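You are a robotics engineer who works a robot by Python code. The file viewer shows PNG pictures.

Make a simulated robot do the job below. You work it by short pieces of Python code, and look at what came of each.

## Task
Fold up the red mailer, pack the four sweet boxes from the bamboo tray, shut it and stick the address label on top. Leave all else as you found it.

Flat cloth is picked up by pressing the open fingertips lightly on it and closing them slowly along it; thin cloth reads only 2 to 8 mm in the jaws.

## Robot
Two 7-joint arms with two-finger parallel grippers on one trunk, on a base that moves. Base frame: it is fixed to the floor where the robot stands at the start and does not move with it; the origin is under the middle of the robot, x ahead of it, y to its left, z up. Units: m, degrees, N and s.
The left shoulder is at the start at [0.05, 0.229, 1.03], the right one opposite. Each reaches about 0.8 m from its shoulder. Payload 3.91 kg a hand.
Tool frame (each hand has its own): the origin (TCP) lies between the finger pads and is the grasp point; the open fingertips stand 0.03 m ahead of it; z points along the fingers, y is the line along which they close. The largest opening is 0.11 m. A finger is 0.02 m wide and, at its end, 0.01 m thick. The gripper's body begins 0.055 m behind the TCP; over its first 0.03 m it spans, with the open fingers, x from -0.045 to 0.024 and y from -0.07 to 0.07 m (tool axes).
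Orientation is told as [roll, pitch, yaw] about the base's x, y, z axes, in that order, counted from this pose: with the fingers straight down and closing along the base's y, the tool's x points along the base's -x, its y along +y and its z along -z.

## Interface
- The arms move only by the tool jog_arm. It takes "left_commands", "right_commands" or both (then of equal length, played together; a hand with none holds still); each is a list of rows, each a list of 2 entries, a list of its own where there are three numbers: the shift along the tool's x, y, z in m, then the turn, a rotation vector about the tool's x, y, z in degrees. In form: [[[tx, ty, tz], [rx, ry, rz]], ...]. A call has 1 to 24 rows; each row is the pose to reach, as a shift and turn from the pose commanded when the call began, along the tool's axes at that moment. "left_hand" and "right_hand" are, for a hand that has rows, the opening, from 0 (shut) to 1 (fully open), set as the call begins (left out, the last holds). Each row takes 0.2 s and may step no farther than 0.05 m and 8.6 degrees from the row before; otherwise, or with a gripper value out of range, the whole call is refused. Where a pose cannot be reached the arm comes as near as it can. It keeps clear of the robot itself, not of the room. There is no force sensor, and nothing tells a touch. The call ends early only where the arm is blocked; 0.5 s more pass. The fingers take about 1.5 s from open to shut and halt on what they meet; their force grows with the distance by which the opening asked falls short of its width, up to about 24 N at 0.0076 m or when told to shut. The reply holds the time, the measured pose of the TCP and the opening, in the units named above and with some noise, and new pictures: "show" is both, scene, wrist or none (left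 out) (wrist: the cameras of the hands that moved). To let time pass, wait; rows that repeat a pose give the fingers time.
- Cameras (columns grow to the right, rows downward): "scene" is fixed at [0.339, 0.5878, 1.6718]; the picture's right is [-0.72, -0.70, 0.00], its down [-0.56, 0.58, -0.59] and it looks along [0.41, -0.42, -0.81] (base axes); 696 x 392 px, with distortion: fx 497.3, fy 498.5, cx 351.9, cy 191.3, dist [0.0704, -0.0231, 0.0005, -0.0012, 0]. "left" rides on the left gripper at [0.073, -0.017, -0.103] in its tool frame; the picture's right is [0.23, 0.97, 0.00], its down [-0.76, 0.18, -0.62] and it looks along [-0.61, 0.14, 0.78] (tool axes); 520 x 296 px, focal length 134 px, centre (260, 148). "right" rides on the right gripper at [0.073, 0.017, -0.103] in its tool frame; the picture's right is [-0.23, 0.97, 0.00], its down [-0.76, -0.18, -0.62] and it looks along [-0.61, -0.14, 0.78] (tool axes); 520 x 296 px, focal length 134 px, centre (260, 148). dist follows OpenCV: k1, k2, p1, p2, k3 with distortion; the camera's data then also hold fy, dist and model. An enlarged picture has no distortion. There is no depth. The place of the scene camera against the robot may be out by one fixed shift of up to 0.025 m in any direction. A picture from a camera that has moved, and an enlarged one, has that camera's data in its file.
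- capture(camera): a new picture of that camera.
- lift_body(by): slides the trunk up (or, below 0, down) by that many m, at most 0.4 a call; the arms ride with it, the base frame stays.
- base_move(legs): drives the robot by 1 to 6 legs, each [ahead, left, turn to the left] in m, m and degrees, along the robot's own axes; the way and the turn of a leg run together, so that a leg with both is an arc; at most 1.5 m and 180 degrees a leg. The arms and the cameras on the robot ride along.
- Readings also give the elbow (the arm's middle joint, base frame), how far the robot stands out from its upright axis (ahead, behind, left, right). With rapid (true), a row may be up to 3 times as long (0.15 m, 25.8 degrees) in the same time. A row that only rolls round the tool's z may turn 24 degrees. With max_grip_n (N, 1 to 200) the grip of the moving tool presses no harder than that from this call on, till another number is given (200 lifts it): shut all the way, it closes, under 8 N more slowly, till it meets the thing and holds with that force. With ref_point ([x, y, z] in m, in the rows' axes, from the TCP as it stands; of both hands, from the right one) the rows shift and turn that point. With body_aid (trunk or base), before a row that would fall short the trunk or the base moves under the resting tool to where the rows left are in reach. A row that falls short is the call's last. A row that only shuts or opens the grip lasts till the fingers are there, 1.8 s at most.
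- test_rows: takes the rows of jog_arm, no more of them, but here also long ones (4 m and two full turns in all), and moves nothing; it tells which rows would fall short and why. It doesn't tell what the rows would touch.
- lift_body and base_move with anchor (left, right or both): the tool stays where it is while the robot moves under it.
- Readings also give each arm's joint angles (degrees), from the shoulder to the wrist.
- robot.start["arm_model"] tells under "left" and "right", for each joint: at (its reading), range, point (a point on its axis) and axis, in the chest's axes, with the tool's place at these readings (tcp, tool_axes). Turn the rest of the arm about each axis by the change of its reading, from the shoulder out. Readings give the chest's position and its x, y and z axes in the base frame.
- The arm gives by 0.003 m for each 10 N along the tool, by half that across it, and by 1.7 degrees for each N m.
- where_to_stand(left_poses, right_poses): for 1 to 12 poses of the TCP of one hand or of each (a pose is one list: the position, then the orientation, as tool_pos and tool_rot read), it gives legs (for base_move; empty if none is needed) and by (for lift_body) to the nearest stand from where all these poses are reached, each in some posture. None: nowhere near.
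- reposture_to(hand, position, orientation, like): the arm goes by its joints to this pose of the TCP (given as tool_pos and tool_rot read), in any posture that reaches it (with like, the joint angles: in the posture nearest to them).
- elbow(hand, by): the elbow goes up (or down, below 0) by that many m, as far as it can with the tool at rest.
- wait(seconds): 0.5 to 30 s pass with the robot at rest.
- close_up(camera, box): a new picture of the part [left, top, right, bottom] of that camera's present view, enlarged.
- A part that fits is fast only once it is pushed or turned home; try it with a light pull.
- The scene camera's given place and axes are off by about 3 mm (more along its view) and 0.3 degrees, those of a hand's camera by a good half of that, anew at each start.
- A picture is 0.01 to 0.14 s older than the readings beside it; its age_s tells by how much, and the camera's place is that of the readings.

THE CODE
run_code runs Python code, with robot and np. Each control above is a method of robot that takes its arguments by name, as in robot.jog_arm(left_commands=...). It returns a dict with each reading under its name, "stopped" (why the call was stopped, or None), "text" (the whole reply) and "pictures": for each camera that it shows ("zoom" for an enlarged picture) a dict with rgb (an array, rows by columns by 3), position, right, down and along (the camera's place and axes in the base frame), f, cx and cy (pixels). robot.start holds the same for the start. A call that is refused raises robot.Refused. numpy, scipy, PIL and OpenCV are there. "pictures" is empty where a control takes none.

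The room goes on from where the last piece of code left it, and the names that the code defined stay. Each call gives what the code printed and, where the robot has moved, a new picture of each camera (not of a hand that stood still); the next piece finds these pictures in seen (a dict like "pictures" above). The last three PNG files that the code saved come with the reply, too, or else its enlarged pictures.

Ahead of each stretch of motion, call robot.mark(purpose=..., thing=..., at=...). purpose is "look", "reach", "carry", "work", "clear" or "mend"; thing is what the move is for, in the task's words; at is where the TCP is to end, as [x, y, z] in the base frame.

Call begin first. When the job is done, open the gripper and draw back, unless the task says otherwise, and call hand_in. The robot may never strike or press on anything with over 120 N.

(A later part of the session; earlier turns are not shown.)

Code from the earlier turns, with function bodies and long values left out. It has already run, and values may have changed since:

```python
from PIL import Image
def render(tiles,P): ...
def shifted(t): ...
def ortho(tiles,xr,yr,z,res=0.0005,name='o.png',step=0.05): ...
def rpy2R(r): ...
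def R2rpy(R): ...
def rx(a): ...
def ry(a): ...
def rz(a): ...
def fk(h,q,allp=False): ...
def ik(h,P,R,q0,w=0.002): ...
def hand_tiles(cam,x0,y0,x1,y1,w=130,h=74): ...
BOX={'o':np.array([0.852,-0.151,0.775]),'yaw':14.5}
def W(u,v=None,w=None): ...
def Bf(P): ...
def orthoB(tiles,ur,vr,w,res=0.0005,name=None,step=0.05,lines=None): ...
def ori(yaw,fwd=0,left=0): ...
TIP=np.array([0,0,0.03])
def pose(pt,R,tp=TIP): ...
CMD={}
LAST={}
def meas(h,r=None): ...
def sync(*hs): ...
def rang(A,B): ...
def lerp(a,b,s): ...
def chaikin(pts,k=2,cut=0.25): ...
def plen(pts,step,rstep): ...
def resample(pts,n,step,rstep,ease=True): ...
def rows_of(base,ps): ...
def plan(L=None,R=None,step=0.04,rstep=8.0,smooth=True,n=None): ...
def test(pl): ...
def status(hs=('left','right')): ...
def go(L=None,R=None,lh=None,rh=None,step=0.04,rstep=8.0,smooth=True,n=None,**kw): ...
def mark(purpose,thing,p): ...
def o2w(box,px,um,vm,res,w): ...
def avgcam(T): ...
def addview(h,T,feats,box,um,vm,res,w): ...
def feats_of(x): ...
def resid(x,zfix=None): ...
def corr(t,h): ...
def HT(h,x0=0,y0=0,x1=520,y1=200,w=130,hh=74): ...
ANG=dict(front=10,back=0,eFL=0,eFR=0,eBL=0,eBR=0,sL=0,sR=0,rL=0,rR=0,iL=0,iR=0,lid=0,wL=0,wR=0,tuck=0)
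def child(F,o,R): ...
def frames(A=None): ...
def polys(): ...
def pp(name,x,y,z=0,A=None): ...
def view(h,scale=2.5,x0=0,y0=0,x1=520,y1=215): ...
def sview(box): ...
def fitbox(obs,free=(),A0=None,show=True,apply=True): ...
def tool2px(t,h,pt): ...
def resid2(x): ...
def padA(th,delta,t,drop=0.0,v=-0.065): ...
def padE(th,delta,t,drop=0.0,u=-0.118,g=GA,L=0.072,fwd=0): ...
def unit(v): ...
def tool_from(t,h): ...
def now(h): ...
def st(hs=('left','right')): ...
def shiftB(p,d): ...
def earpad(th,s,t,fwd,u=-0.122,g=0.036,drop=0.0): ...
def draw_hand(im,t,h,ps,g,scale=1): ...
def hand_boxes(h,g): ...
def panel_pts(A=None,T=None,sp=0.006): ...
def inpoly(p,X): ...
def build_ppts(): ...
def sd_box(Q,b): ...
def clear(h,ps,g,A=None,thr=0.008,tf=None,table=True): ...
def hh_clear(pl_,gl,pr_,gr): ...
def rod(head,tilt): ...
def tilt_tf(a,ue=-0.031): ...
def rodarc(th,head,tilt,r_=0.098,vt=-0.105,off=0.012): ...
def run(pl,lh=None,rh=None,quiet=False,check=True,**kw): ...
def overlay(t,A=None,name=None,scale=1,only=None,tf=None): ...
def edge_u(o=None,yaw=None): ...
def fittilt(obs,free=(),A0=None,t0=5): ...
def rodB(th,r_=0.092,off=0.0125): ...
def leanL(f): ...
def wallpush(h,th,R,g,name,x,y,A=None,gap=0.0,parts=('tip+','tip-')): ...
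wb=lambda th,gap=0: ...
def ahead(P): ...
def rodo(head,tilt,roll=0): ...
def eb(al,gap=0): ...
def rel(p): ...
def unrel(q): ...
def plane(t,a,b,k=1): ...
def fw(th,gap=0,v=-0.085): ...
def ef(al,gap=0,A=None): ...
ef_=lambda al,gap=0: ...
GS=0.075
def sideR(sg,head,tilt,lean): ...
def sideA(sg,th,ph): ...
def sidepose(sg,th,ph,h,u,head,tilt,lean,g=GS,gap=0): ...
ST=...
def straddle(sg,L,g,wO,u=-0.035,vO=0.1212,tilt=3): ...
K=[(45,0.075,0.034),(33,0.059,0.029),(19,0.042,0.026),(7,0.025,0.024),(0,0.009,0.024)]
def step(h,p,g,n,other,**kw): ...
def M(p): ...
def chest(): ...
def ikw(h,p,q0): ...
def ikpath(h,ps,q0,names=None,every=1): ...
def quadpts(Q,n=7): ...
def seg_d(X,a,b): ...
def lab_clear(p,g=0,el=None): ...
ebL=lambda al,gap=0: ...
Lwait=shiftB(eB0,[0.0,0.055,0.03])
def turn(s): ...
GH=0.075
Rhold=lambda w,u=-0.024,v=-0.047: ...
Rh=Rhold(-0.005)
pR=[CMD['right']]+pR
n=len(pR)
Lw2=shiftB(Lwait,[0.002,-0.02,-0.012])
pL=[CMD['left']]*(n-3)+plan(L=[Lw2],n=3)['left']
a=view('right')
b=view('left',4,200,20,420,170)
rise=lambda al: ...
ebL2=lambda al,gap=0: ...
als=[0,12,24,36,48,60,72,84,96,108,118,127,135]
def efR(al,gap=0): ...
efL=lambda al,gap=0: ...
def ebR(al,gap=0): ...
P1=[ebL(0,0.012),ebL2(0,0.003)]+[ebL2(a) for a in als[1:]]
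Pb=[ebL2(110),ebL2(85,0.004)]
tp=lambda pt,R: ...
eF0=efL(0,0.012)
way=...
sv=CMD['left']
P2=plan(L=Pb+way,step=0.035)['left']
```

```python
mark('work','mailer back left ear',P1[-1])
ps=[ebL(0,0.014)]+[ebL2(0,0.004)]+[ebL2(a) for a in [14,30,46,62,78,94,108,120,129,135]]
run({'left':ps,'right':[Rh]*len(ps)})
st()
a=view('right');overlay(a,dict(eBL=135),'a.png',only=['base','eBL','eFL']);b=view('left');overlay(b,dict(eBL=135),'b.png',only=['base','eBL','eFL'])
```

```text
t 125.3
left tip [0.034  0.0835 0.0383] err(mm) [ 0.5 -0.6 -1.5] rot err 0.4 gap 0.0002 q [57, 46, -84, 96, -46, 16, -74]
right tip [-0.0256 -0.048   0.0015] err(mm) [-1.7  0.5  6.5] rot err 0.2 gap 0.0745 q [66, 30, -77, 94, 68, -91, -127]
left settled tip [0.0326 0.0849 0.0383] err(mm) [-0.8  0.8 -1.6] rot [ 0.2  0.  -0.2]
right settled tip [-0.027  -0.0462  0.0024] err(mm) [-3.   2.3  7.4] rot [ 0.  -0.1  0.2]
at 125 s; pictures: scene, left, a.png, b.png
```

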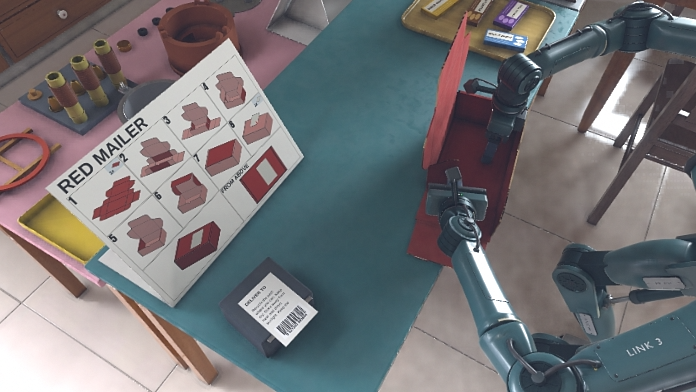

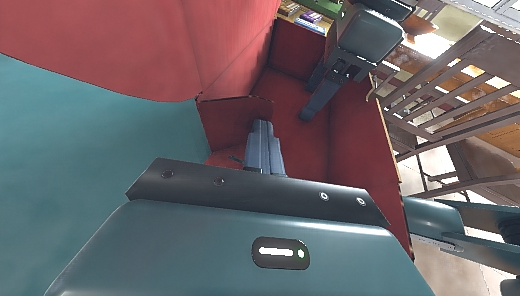

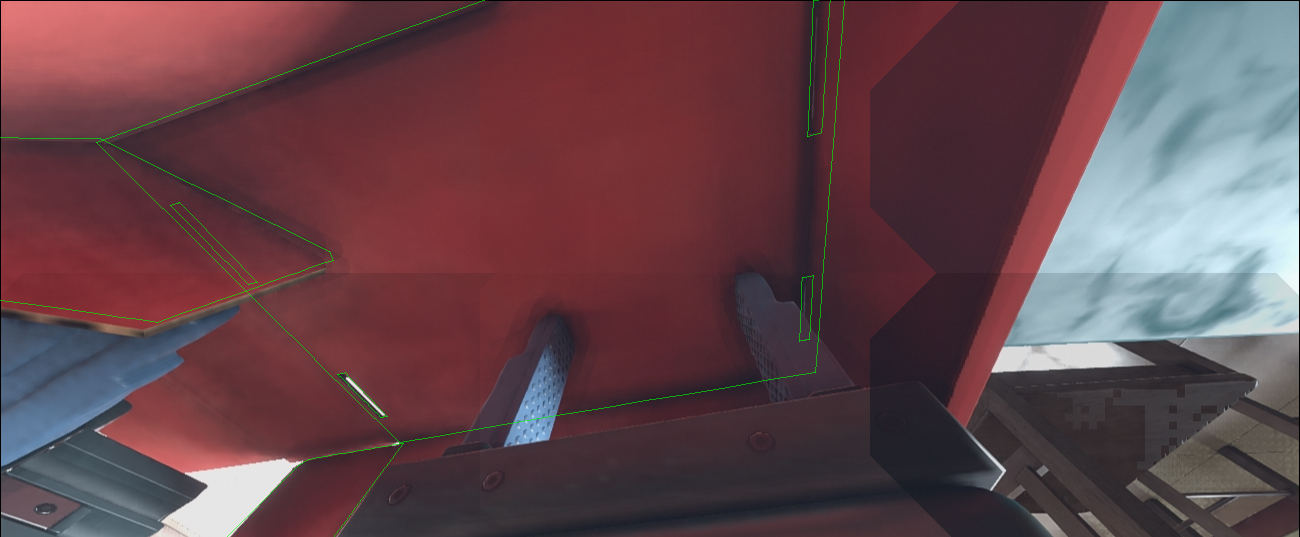

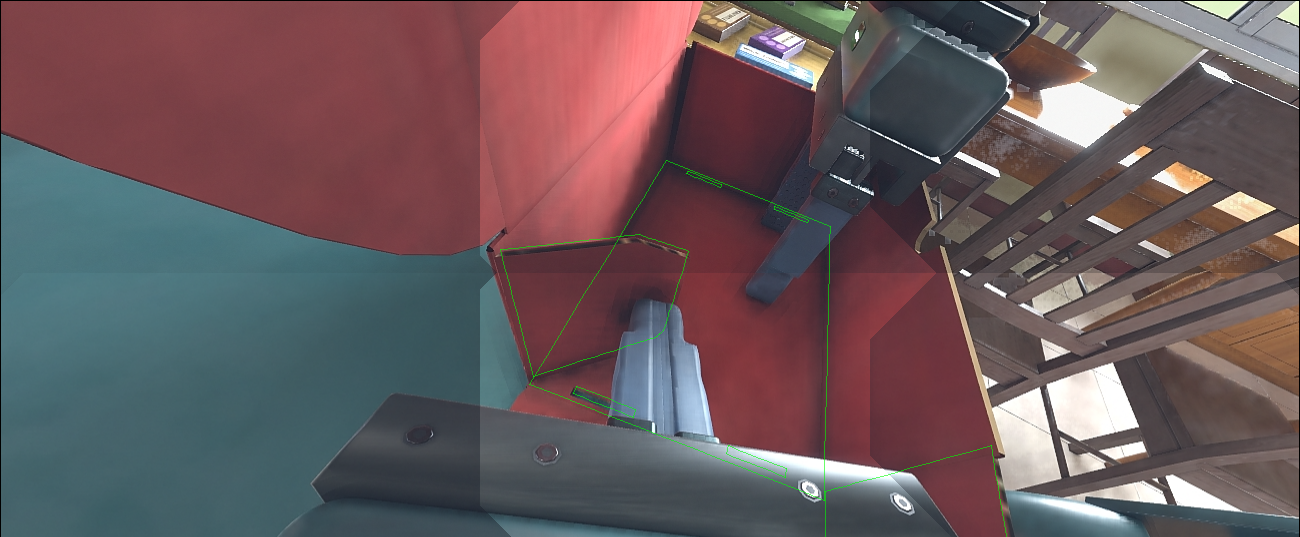

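```python
ANG['eBL']=86
P2=plan(L=Pb+way,step=0.035)['left']
Pf=[efL(0,0.003)]+[efL(a) for a in [15,31,47,63,79,95,110,122,131,137]]
mark('reach','mailer front left ear',P2[-1])
run({'left':P2,'right':[Rh]*len(P2)},quiet=True)
a=view('right');overlay(a,None,'a.png',only=['base','eBL','eFL']);b=view('left');overlay(b,None,'b.png',only=['base','eBL','eFL'])
```

```text
at 128 s; pictures: scene, left, a.png, b.png
```

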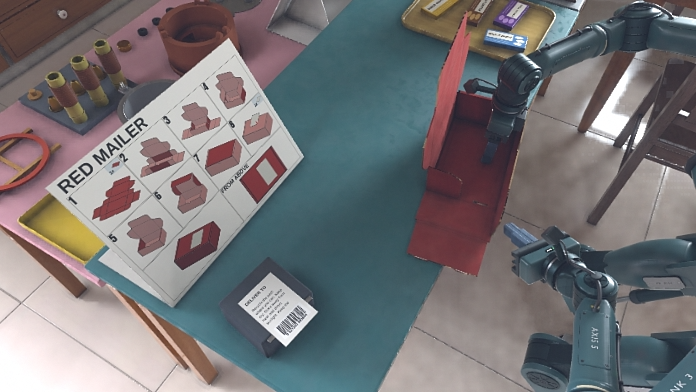

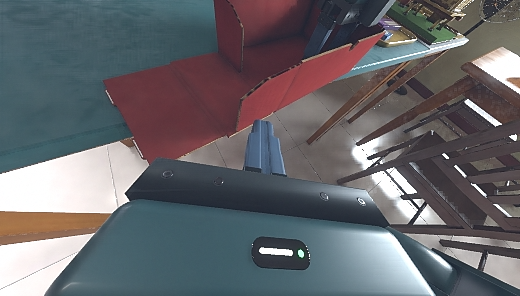

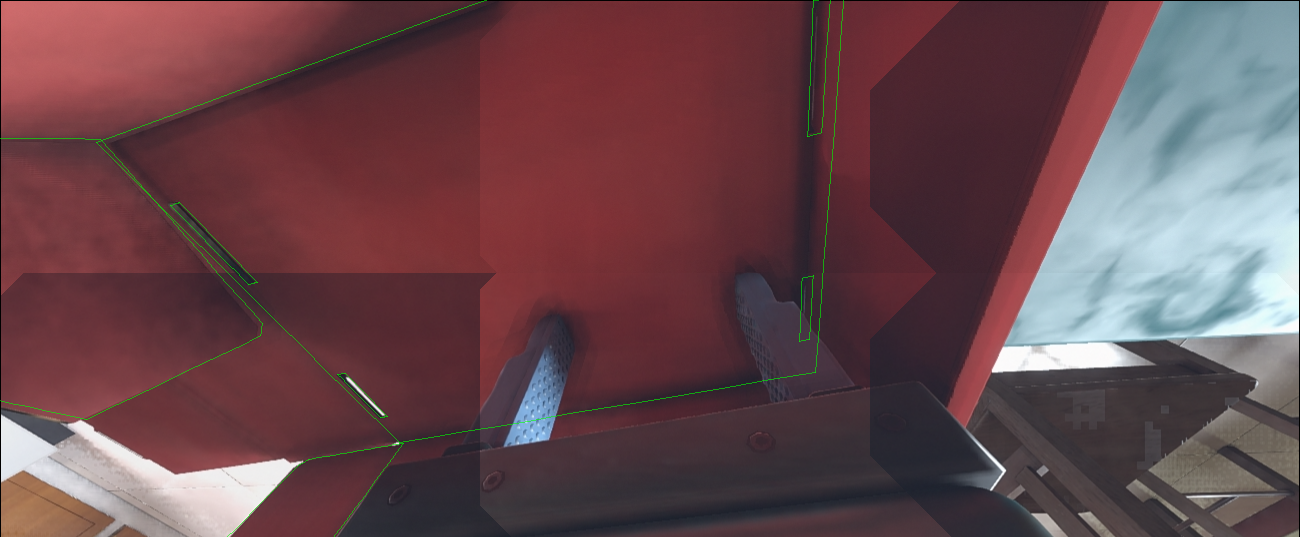

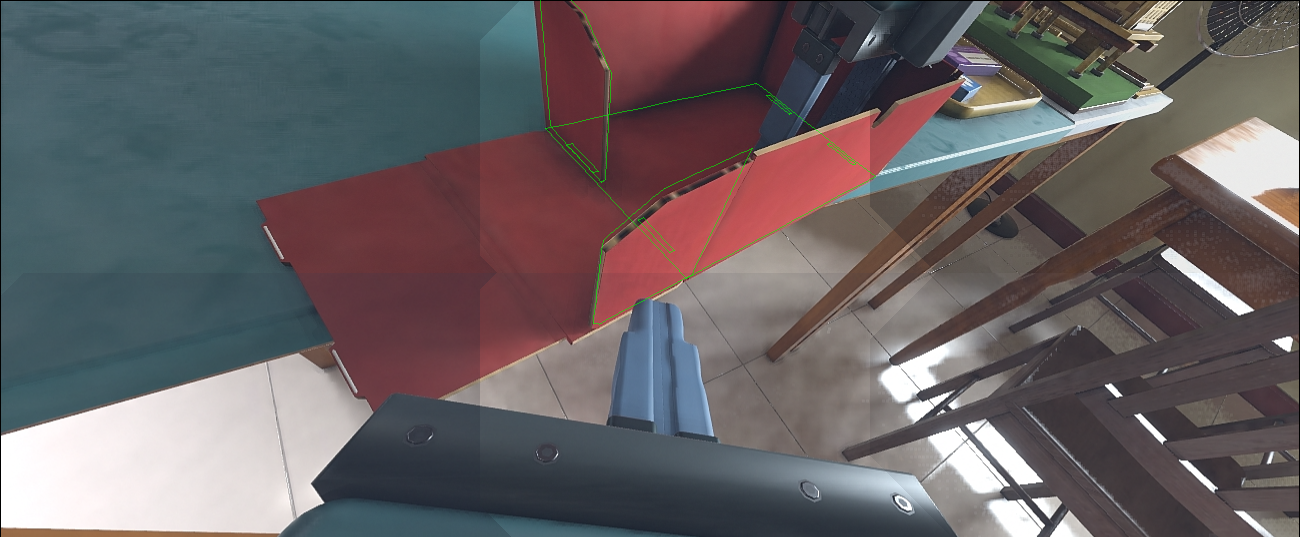

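```python
mark('work','mailer front left ear',Pf[-1])
run({'left':Pf,'right':[Rh]*len(Pf)})
st()
a=view('right');overlay(a,dict(eFL=135),'a.png',only=['base','eBL','eFL']);b=view('left');overlay(b,dict(eFL=135),'b.png',only=['base','eBL','eFL'])
```

```text
t 130.2
left tip [-0.034   0.0857  0.0324] err(mm) [ 0.6 -0.1 -0.3] rot err 0.4 gap 0.0002 q [70, 45, -100, 95, -28, 32, -94]
right tip [-0.0255 -0.048   0.0015] err(mm) [-1.6  0.5  6.5] rot err 0.2 gap 0.0745 q [66, 30, -77, 94, 68, -91, -127]
left settled tip [-0.0345  0.0873  0.0316] err(mm) [ 0.1  1.4 -1.1] rot [0.4 0.  0.1]
right settled tip [-0.027  -0.0462  0.0024] err(mm) [-3.   2.3  7.4] rot [ 0.  -0.1  0.2]
at 130 s; pictures: scene, left, a.png, b.png
```

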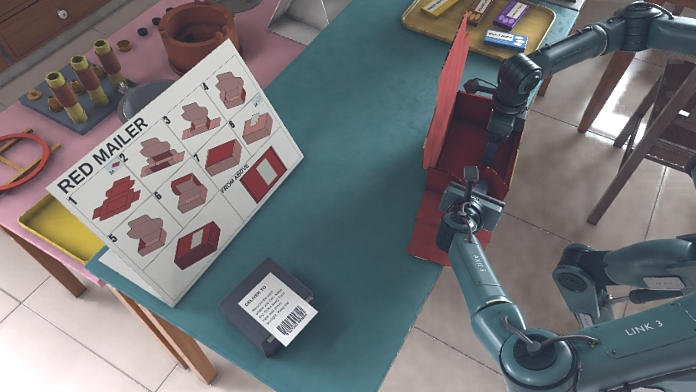

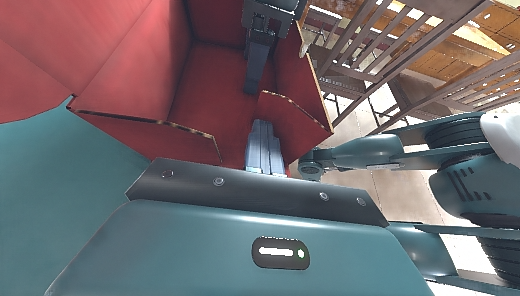

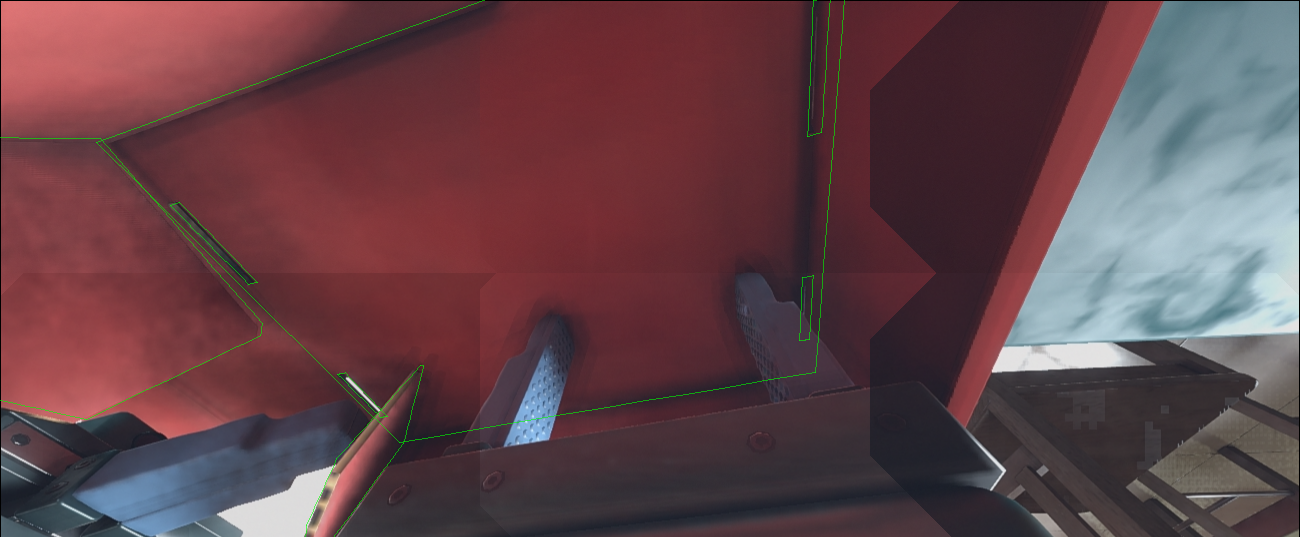

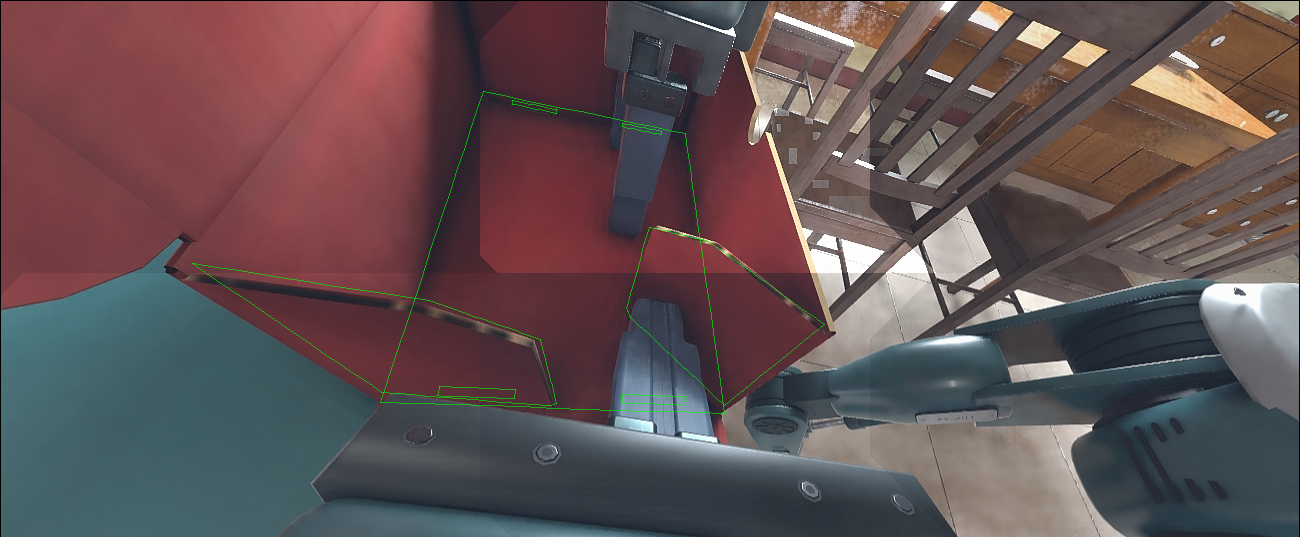

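```python
ANG['eFL']=88
def tips(p,g): return [Bf(p[0]+p[1]@np.array([0,s*(g/2+0.005),0.03])).round(3).tolist() for s in (1,-1)]
side=[sidepose(1,*s) for s in ST]
for s,p in zip(ST,side):
    print(s[:2],tips(p,GS),clear('left',p,GS,sideA(1,s[0],s[1]),thr=0.006),hh_clear(p,GS,CMD['right'],GH))
s0=sidepose(1,*ST[0],gap=0.008)
s00=shiftB(s0,[-0.042,0.012,-0.002])
Pb=[efL(112),efL(86,0.004)]
w1=pose([-0.035,0.175,0.04],lerp(Pb[-1],s00,0.25)[1])
w2=pose([-0.105,0.215,0.028],lerp(Pb[-1],s00,0.7)[1])
P3=plan(L=Pb+[w1,w2,s00,s0],step=0.035)['left']
for i,p in enumerate(P3): print(i,tips(p,min(GS,0.0146*max(0,i-3))),clear('left',p,min(GS,0.0146*max(0,i-3)),thr=0.008))
test({'left':P3})
ikpath('left',P3+side,LAST['r']['left_joint angles'],every=3)
```

```text
(0, 0) [[-0.048, 0.247, -0.009], [-0.022, 0.328, -0.009]] [('iL', 'tip+', 0.0), ('iL', 'fing+', -0.7)] (0.2347, 'tip+', 'body')
(4, 6) [[-0.048, 0.248, 0.003], [-0.022, 0.329, 0.002]] [('iL', 'tip+', 0.5), ('iL', 'fing+', -0.6)] (0.2319, 'tip+', 'body')
(12, 14) [[-0.048, 0.247, 0.028], [-0.022, 0.328, 0.019]] [('iL', 'tip+', 1.0), ('iL', 'fing+', -0.8)] (0.2257, 'tip+', 'body')
(24, 26) [[-0.047, 0.234, 0.065], [-0.022, 0.313, 0.045]] [('iL', 'tip+', 0.2), ('iL', 'fing+', -1.0)] (0.2078, 'tip+', 'body')
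(38, 36) [[-0.046, 0.206, 0.099], [-0.024, 0.281, 0.067]] [('iL', 'tip+', 0.1), ('iL', 'fing+', 0.4)] (0.1771, 'tip+', 'body')
(52, 42) [[-0.045, 0.177, 0.12], [-0.029, 0.248, 0.077]] [('iL', 'tip+', 0.5), ('iL', 'fing+', 4.7)] (0.1481, 'tip+', 'body')
(65, 44) [[-0.043, 0.146, 0.13], [-0.033, 0.215, 0.081]] [('iL', 'tip+', 0.6)] (0.1194, 'tip+', 'body')
(77, 45) [[-0.042, 0.116, 0.133], [-0.038, 0.182, 0.079]] [('iL', 'tip+', 0.8)] (0.0913, 'tip+', 'body')
(87, 46) [[-0.04, 0.091, 0.128], [-0.04, 0.156, 0.072]] [('iL', 'tip+', 0.9)] (0.0668, 'tip+', 'body')
(91, 54) [[-0.038, 0.077, 0.12], [-0.038, 0.139, 0.062]] [('iL', 'tip+', 0.4)] (0.0515, 'tip+', 'body')
(91, 66) [[-0.037, 0.07, 0.111], [-0.037, 0.132, 0.052]] [('iL', 'tip+', 0.4)] (0.0445, 'tip+', 'body')
(91, 78) [[-0.036, 0.067, 0.101], [-0.036, 0.127, 0.041]] [('eFL', 'tip-', 4.9), ('sL', 'tip-', 3.4), ('iL', 'tip+', 0.1)] (0.0413, 'tip+', 'body')
(91, 88) [[-0.035, 0.066, 0.093], [-0.035, 0.126, 0.033]] [('eFL', 'tip-', 4.1), ('sL', 'tip-', 1.8), ('iL', 'tip+', 0.2)] (0.0404, 'tip+', 'body')
0 [[-0.033, 0.098, 0.033], [-0.023, 0.098, 0.033]] [('eFL', 'tip+', -1.0), ('eFL', 'fing+', -5.1), ('eFL', 'tip-', -0.0), ('eFL', 'fing-', -6.5)]
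1 [[-0.028, 0.121, 0.032], [-0.018, 0.121, 0.032]] [('eFL', 'tip+', -1.3), ('eFL', 'tip-', -1.0)]
2 [[-0.031, 0.142, 0.034], [-0.021, 0.144, 0.034]] []
3 [[-0.037, 0.16, 0.037], [-0.028, 0.163, 0.037]] []
4 [[-0.055, 0.171, 0.037], [-0.033, 0.181, 0.038]] []
5 [[-0.075, 0.177, 0.034], [-0.042, 0.198, 0.037]] []
6 [[-0.096, 0.18, 0.031], [-0.055, 0.215, 0.035]] []
7 [[-0.112, 0.186, 0.026], [-0.065, 0.236, 0.03]] []
8 [[-0.119, 0.196, 0.017], [-0.071, 0.263, 0.021]] []
9 [[-0.111, 0.218, 0.004], [-0.071, 0.293, 0.007]] [('iL', 'tip-', 4.0)]
10 [[-0.094, 0.244, -0.012], [-0.063, 0.324, -0.011]] []
11 [[-0.062, 0.251, -0.018], [-0.036, 0.332, -0.018]] []
12 [[-0.048, 0.247, -0.017], [-0.022, 0.328, -0.017]] [('iL', 'fing+', 7.3)]
13 rows: every row is in reach
0 [69, 48, -100, 97, -27, 28, -94] 0.0 mm 0.0
3 [48, 64, -84, 114, -24, 6, -102] 0.0 mm 0.0
6 [-15, 54, -31, 127, -43, -7, -107] 0.0 mm 0.0
9 [-41, 12, -2, 122, -51, 13, -124] 0.0 mm 0.0
12 [-31, 1, 5, 111, -48, 18, -130] 0.0 mm 0.0
15 [-33, 12, -1, 121, -44, 3, -121] 0.0 mm 0.0
18 [-5, 37, -20, 143, 12, -60, -120] 0.0 mm 0.0
21 [22, 24, -25, 128, 45, -87, -115] 0.0 mm 0.0
24 [24, 20, -24, 114, 59, -87, -125] 0.0 mm 0.0
25 [24, 20, -24, 112, 60, -86, -127] 0.0 mm 0.0
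at 130 s; pictures: scene
```

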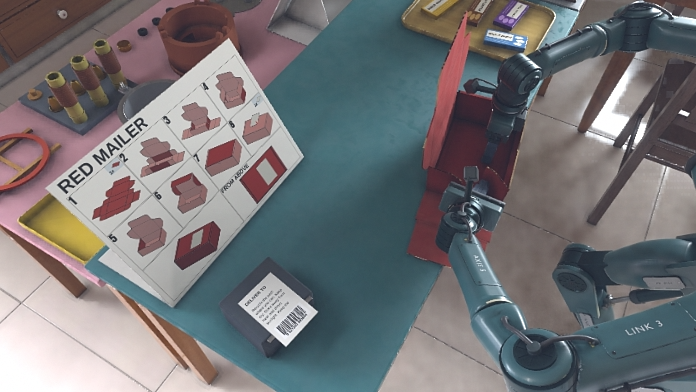

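```python
w1=pose([-0.035,0.172,0.04],lerp(Pb[-1],s00,0.22)[1])
Pa=plan(L=Pb+[w1],step=0.035)['left']
mark('reach','mailer left side panel',s0)
run({'left':Pa,'right':[Rh]*len(Pa)},quiet=True)
w2=pose([-0.115,0.22,0.028],lerp(Pb[-1],s00,0.7)[1])
s00=shiftB(s0,[-0.056,0.016,-0.004])
P3=plan(L=[w2,s00,s0],step=0.035)['left']
cl=[c for i,p in enumerate(P3) for c in clear('left',p,min(GS,0.0146*(i+1)),thr=0.006)]
print(cl)
if not cl:
    run({'left':P3,'right':[Rh]*len(P3)},lh=GS)
    st()
    a=view('right');overlay(a,None,'a.png',only=['base','eBL','eFL','sL','iL']);b=view('left');overlay(b,None,'b.png',only=['base','eBL','eFL','sL','iL'])
```

```text
[]
t 134.8
left tip [-0.0319  0.2866 -0.016 ] err(mm) [ 3.  -1.1  1.5] rot err 0.2 gap 0.075 q [-31, -1, 6, 111, -53, 18, -126]
right tip [-0.0256 -0.048   0.0015] err(mm) [-1.7  0.5  6.5] rot err 0.2 gap 0.0745 q [66, 30, -77, 94, 68, -91, -127]
left settled tip [-0.0338  0.287  -0.0171] err(mm) [ 1.1 -0.7  0.5] rot [ 0.1  0.  -0.1]
right settled tip [-0.0269 -0.0462  0.0024] err(mm) [-3.   2.3  7.4] rot [ 0.  -0.1  0.2]
at 135 s; pictures: scene, left, a.png, b.png
```

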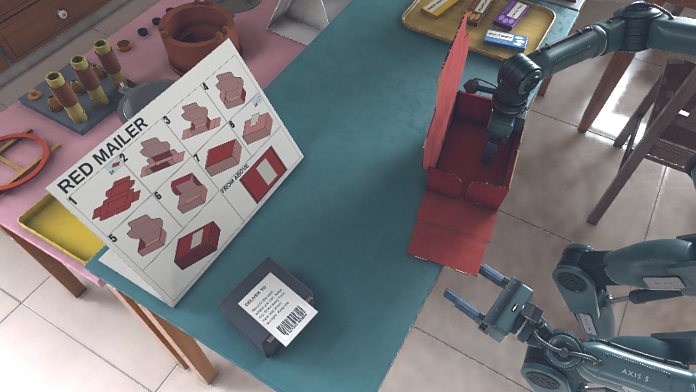

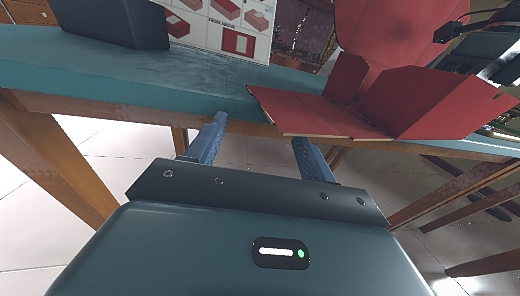

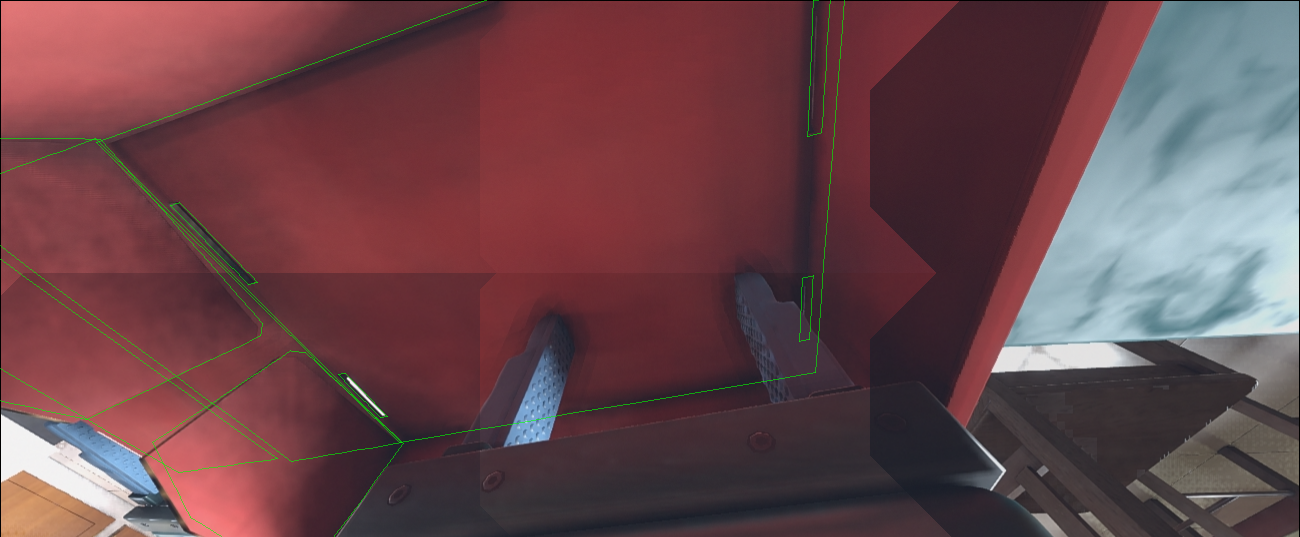

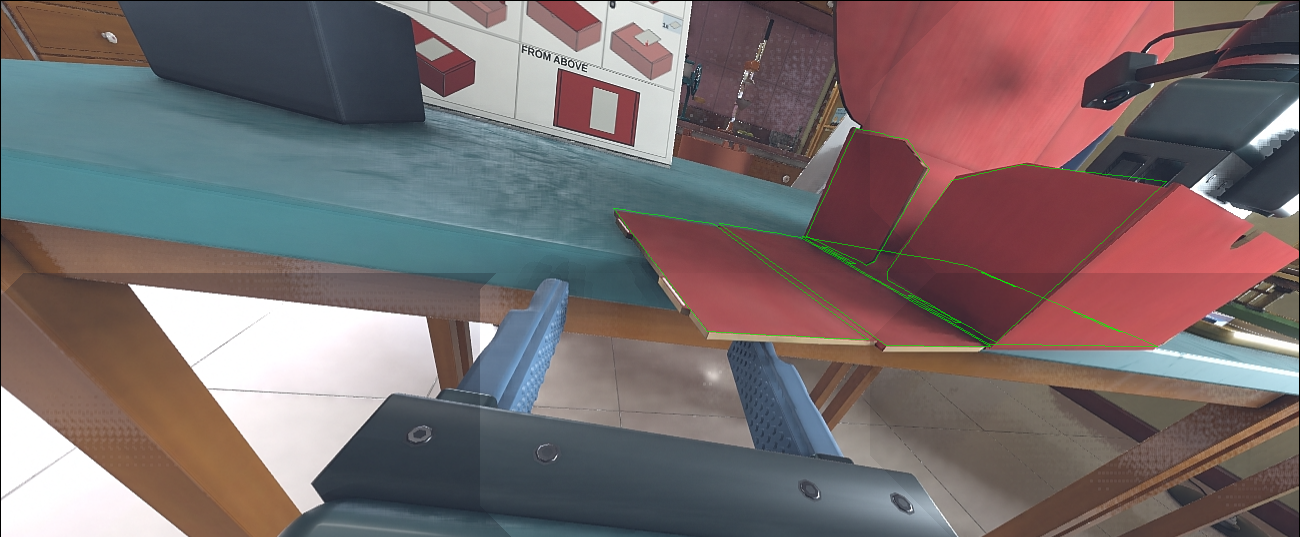

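```python
P4=plan(L=side[:9],smooth=False,step=0.03,rstep=8)['left'];print(len(P4))
mark('work','mailer left side wall',P4[-1])
run({'left':P4,'right':[Rh]*len(P4)})
st()
A=dict(sL=90,rL=20,iL=20)
a=view('right');overlay(a,A,'a.png',only=['base','sL','iL']);b=view('left');overlay(b,A,'b.png',only=['base','sL','iL'])
```

```text
12
t 137.7
left tip [-0.0393  0.1209  0.1006] err(mm) [ 0.8 -2.6  0.4] rot err 0.4 gap 0.0747 q [26, 30, -31, 128, 48, -82, -109]
right tip [-0.0252 -0.0479  0.0015] err(mm) [-1.3  0.6  6.5] rot err 0.2 gap 0.0745 q [66, 29, -77, 94, 68, -91, -127]
left settled tip [-0.0405  0.1223  0.1007] err(mm) [-0.4 -1.1  0.4] rot [ 0.1  0.1 -0.3]
right settled tip [-0.0266 -0.0461  0.0025] err(mm) [-2.6  2.3  7.5] rot [ 0.  -0.1  0. ]
at 138 s; pictures: scene, left, a.png, b.png
```

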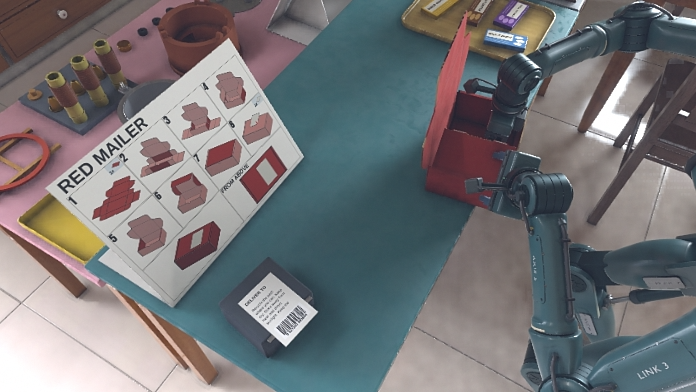

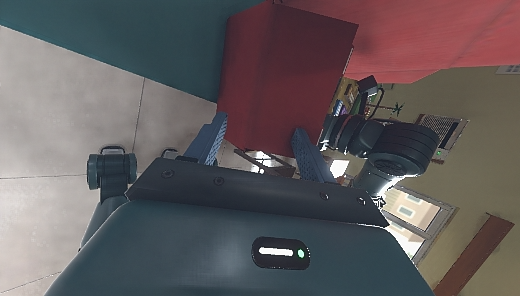

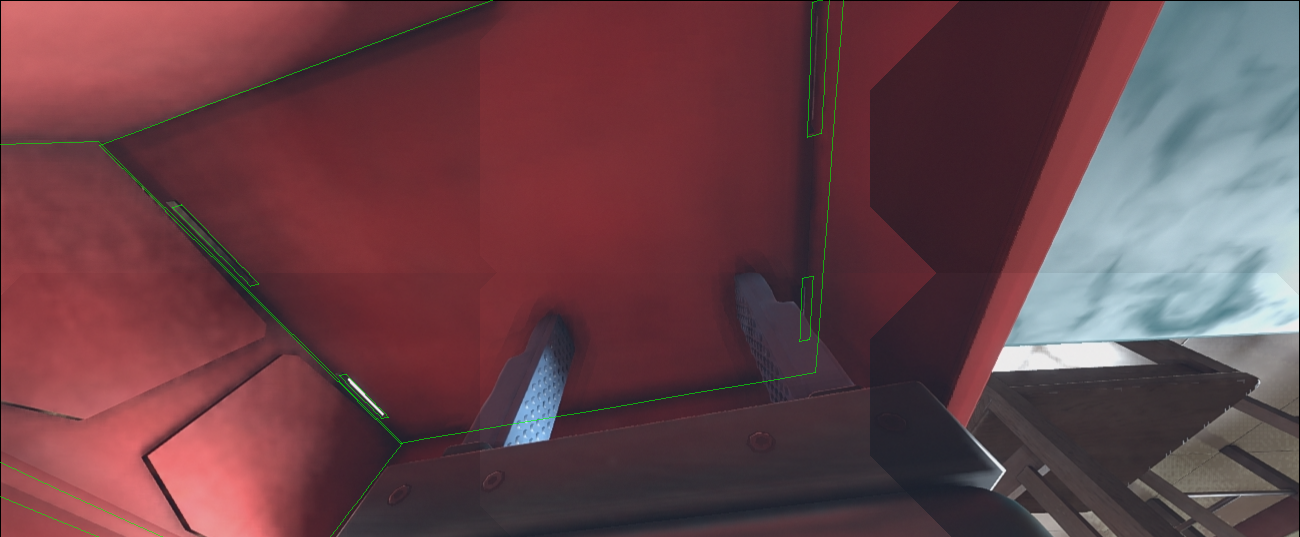

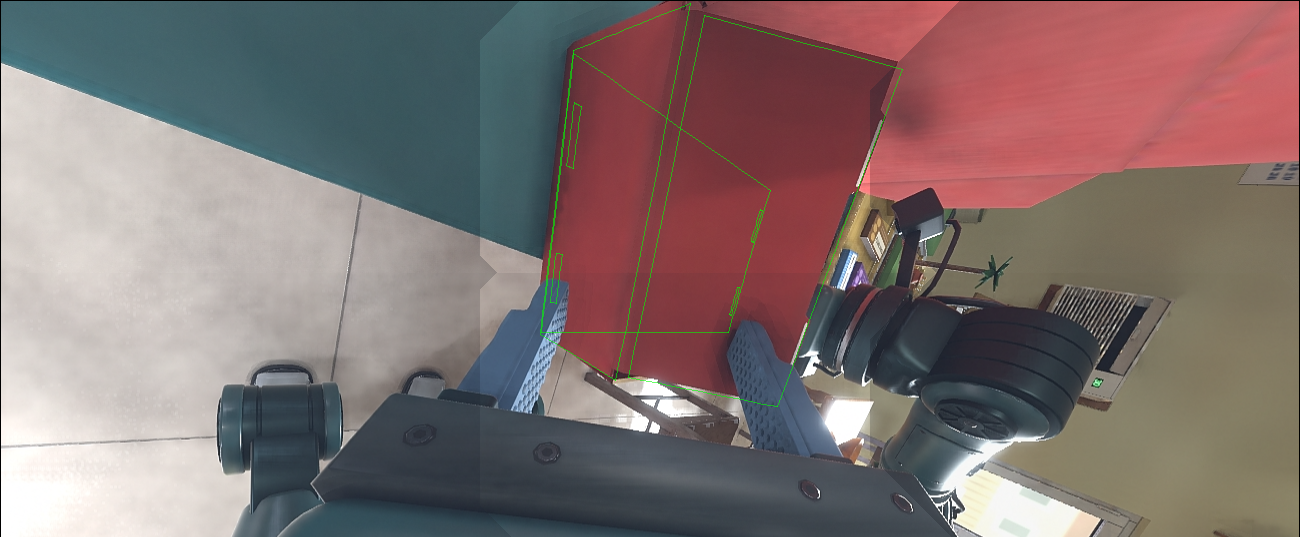

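```python
P5=plan(L=side[9:]+[straddle(1,*K[0])],smooth=False,step=0.018,rstep=8)['left'];print(len(P5))
mark('work','mailer left inner panel',straddle(1,*K[4]))
run({'left':P5,'right':[Rh]*len(P5)},quiet=True)
step('left',straddle(1,*K[1]),K[1][1],2,Rh,quiet=True)
st()
A=dict(sL=90,rL=55,iL=55)
a=view('right');overlay(a,A,'a.png',only=['base','sL','iL']);b=view('left');overlay(b,A,'b.png',only=['base','sL','iL'])
```

```text
4
left settled tip [-0.0351  0.0975  0.0461] err(mm) [-0.   0.7  1.2] rot [ 0.8  0.1 -0.3]
right settled tip [-0.0265 -0.0464  0.0024] err(mm) [-2.6  2.1  7.4] rot [-0.  -0.2  0. ]
at 140 s; pictures: scene, left, a.png, b.png
```

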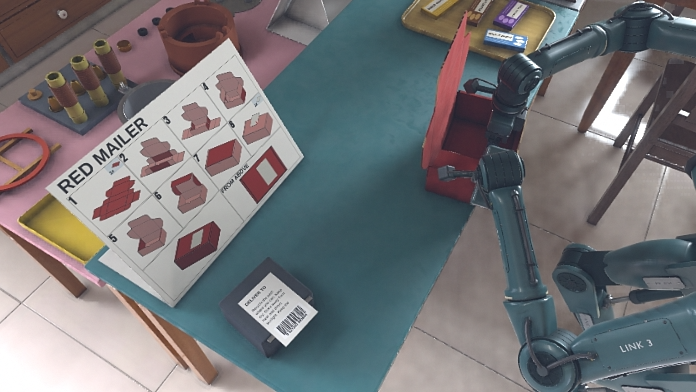

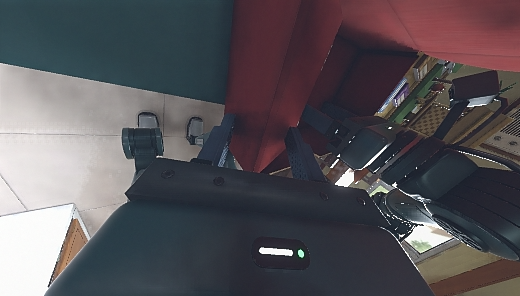

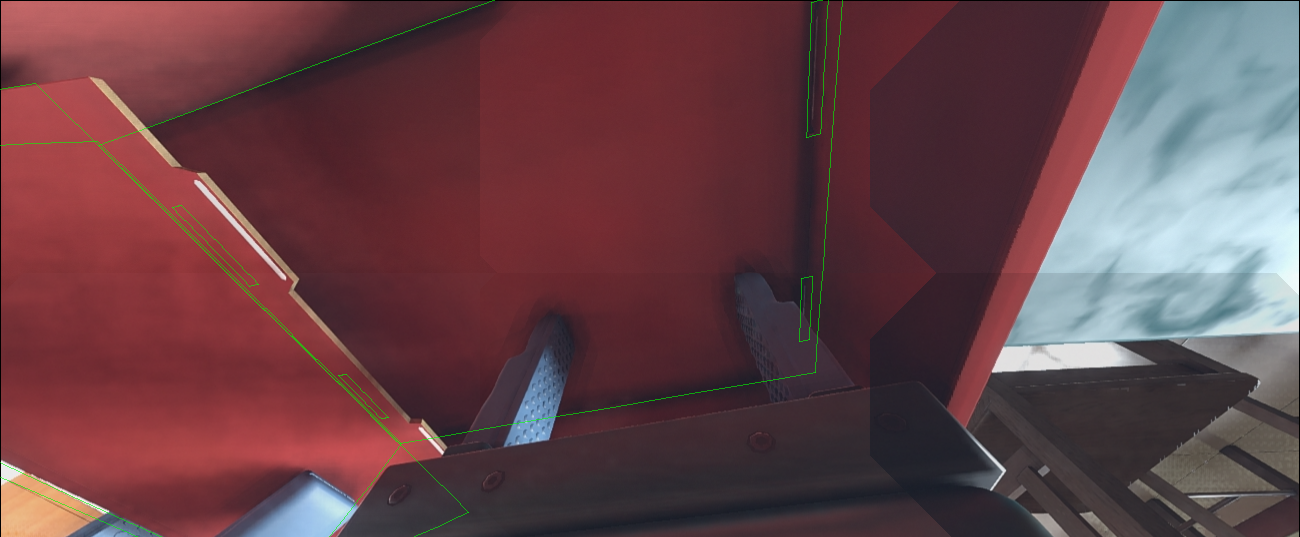

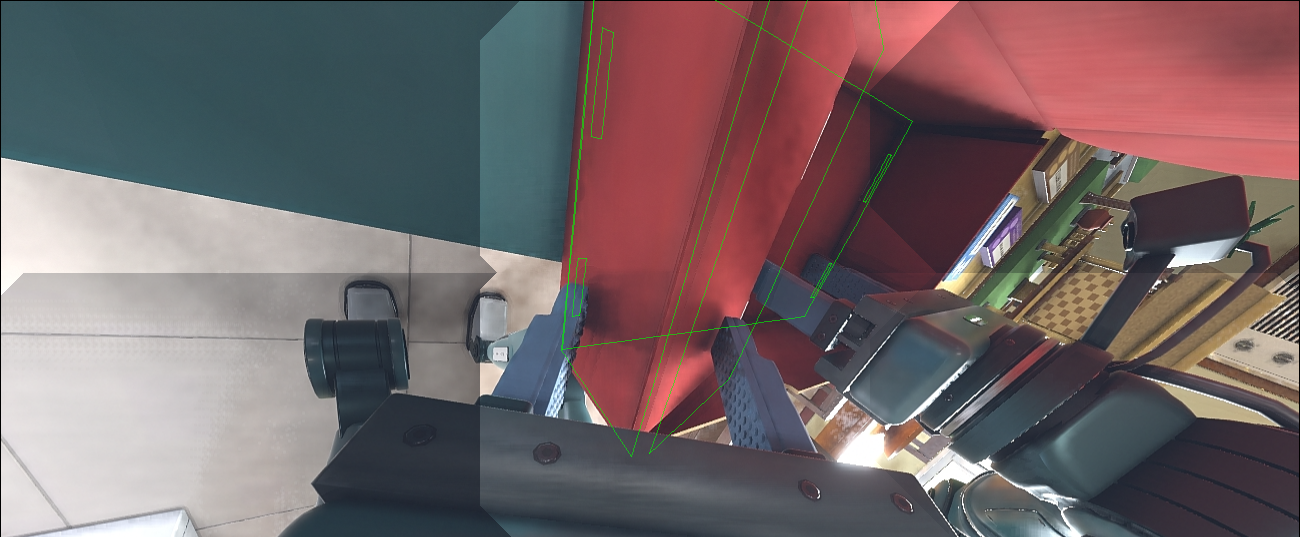

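```python
step('left',straddle(1,*K[2],vO=0.1225),K[2][1],2,Rh,quiet=True)
Rh2=Rhold(-0.009)
step('left',straddle(1,7,0.026,0.023,vO=0.1228),0.026,2,Rh2,quiet=True)
st()
A=dict(sL=90,rL=90,iL=70)
a=view('right');overlay(a,A,'a.png',only=['base','sL','iL'])
```

```text
left settled tip [-0.0353  0.1091  0.0261] err(mm) [-0.3 -0.9  1.5] rot [ 0.3  0.  -0.2]
right settled tip [-0.0266 -0.0463  0.0023] err(mm) [-2.7  0.7 11.3] rot [-0.  -0.3  0. ]
at 142 s; pictures: scene, left, a.png
```

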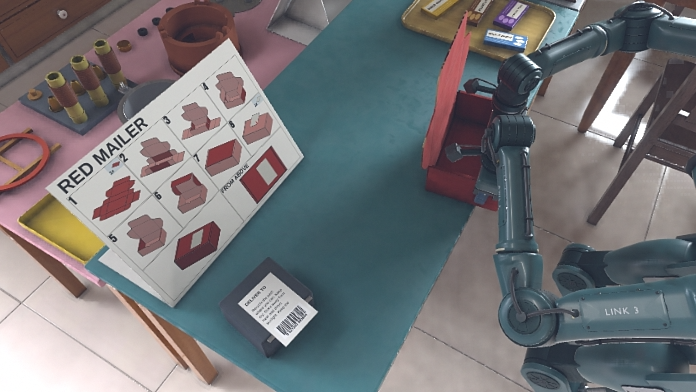

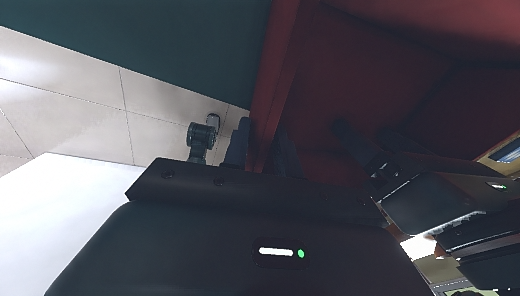

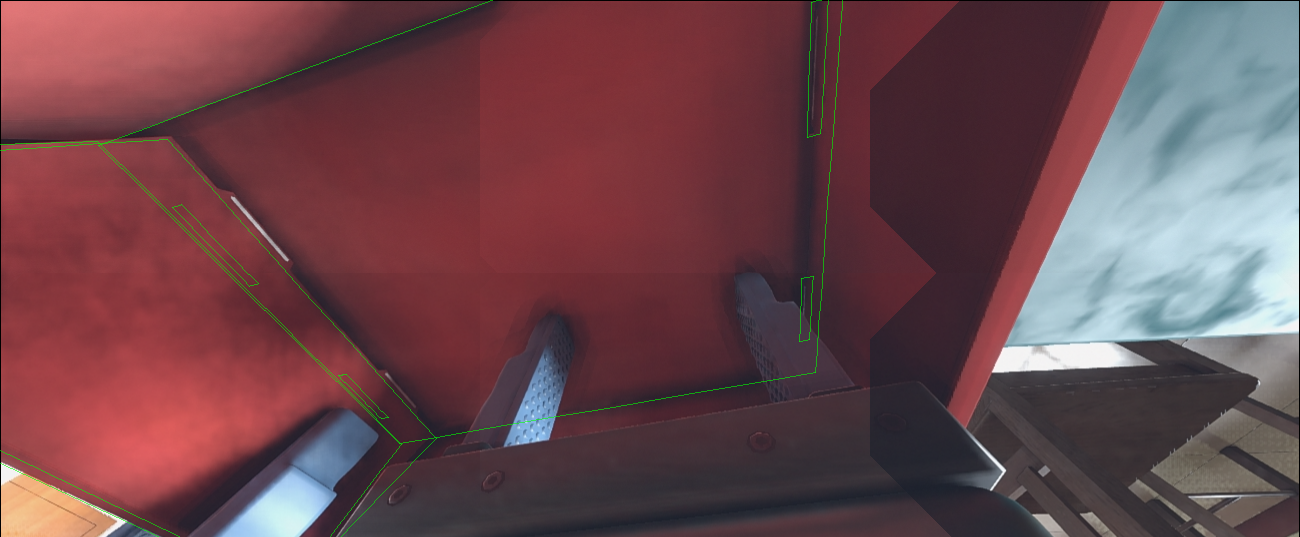

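```python
ps=[straddle(1,5,0.015,0.028,vO=0.125),straddle(1,3,0.009,0.032,vO=0.1255),straddle(1,1.5,0.009,0.033,vO=0.1265),straddle(1,0.5,0.009,0.0335,vO=0.127)]
run({'left':ps,'right':[Rh2]*4},lh=0.0,max_grip_n=200)
st()
a=view('right',6,30,45,190,190);overlay(a,None,'b.png',only=['base']);Image.fromarray(a['rgb']).save('a.png')
```

```text
t 143.5
left tip [-0.035   0.1204  0.0305] err(mm) [ 0.2 -2.  -3. ] rot err 0.6 gap 0.0094 q [56, 20, -62, 100, 57, -107, -105]
right tip [-0.0247 -0.0443  0.0006] err(mm) [-0.8  2.6  9.6] rot err 0.2 gap 0.0745 q [66, 29, -77, 94, 68, -91, -127]
left settled tip [-0.0363  0.1224  0.0308] err(mm) [-1.1 -0.1 -2.7] rot [-0.1  0.4  0. ]
right settled tip [-0.0267 -0.042   0.0024] err(mm) [-2.8  4.9 11.4] rot [ 0.  -0.3  0.3]
at 143 s; pictures: scene, right, left, b.png, a.png
```

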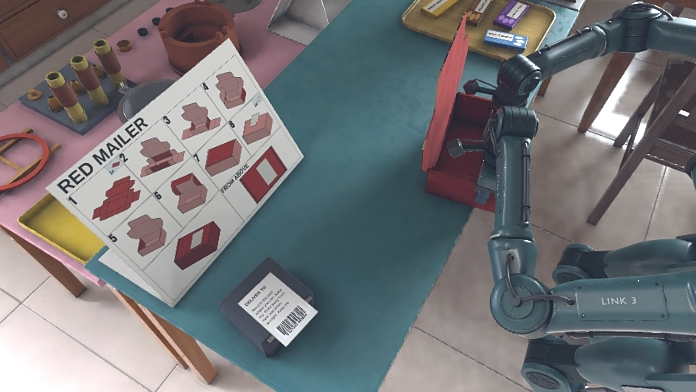

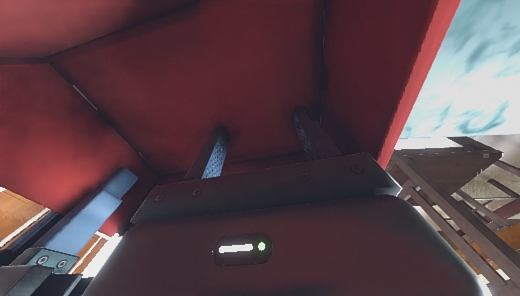

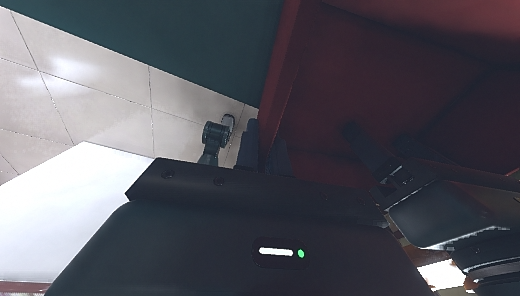

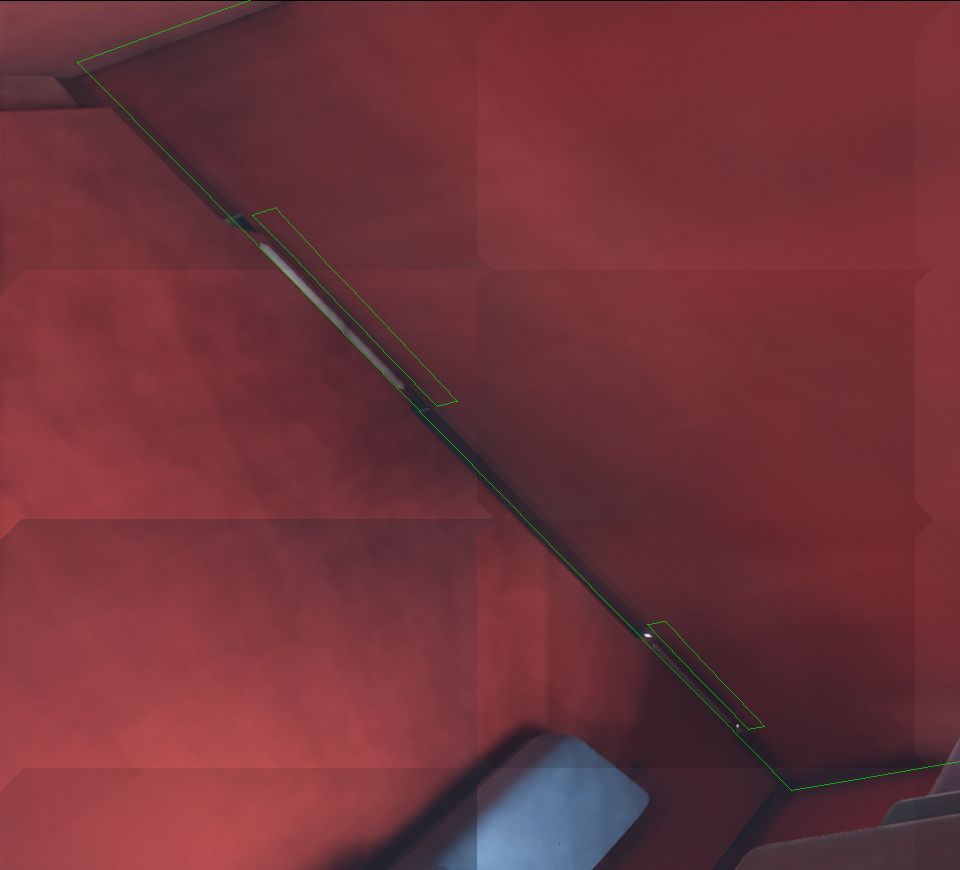

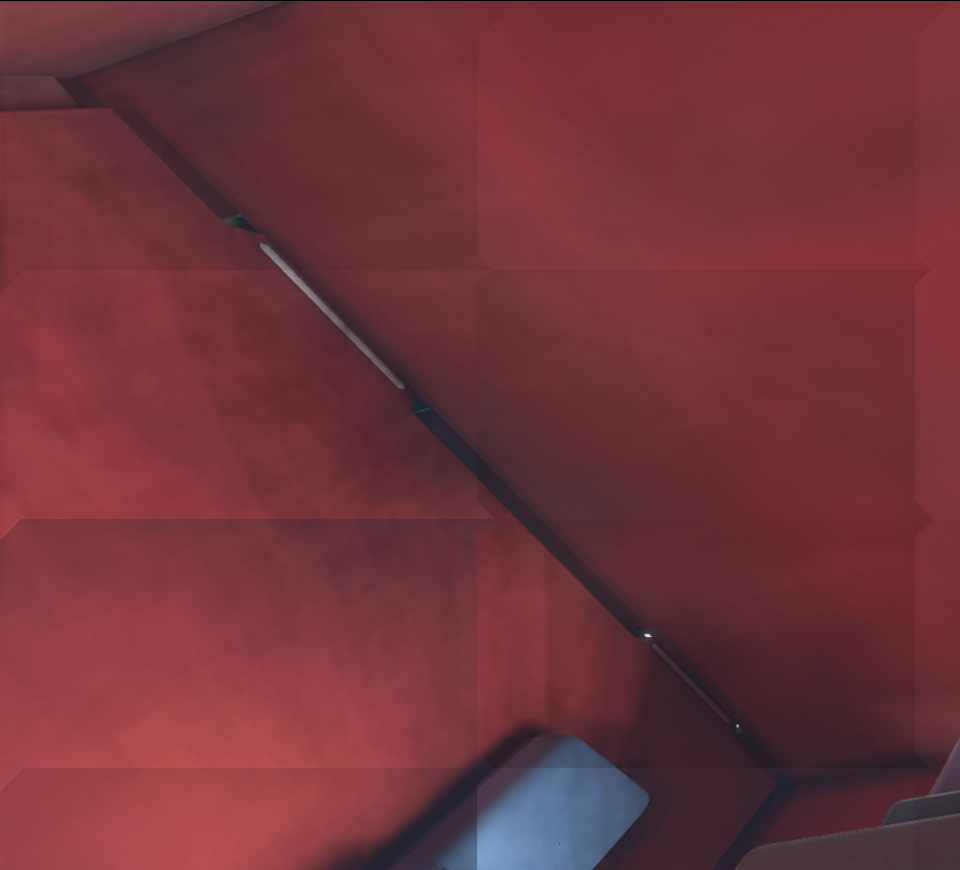

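```python
Rh3=Rhold(-0.007,v=-0.0445)
ps=plan(L=[straddle(1,0,0.009,0.019,vO=0.127)],n=4)['left']
run({'left':ps,'right':[Rh3]*4},lh=0.0,max_grip_n=8)
st()
a=view('right',6,30,45,190,190);Image.fromarray(a['rgb']).save('a.png')
```

```text
t 144.8
left tip [-0.0338  0.1206  0.0246] err(mm) [ 1.2 -1.8  5.6] rot err 0.1 gap 0.0097 q [59, 21, -67, 99, 59, -103, -103]
right tip [-0.0247 -0.0444  0.0007] err(mm) [-0.8  0.1  7.7] rot err 0.3 gap 0.0745 q [66, 29, -77, 94, 68, -91, -127]
left settled tip [-0.0341  0.1214  0.0243] err(mm) [ 0.9 -1.   5.3] rot [-0.2 -0.1  0.1]
right settled tip [-0.0261 -0.0429  0.0019] err(mm) [-2.3  1.6  8.9] rot [-0.  -0.4  0.3]
at 145 s; pictures: scene, left, a.png
```

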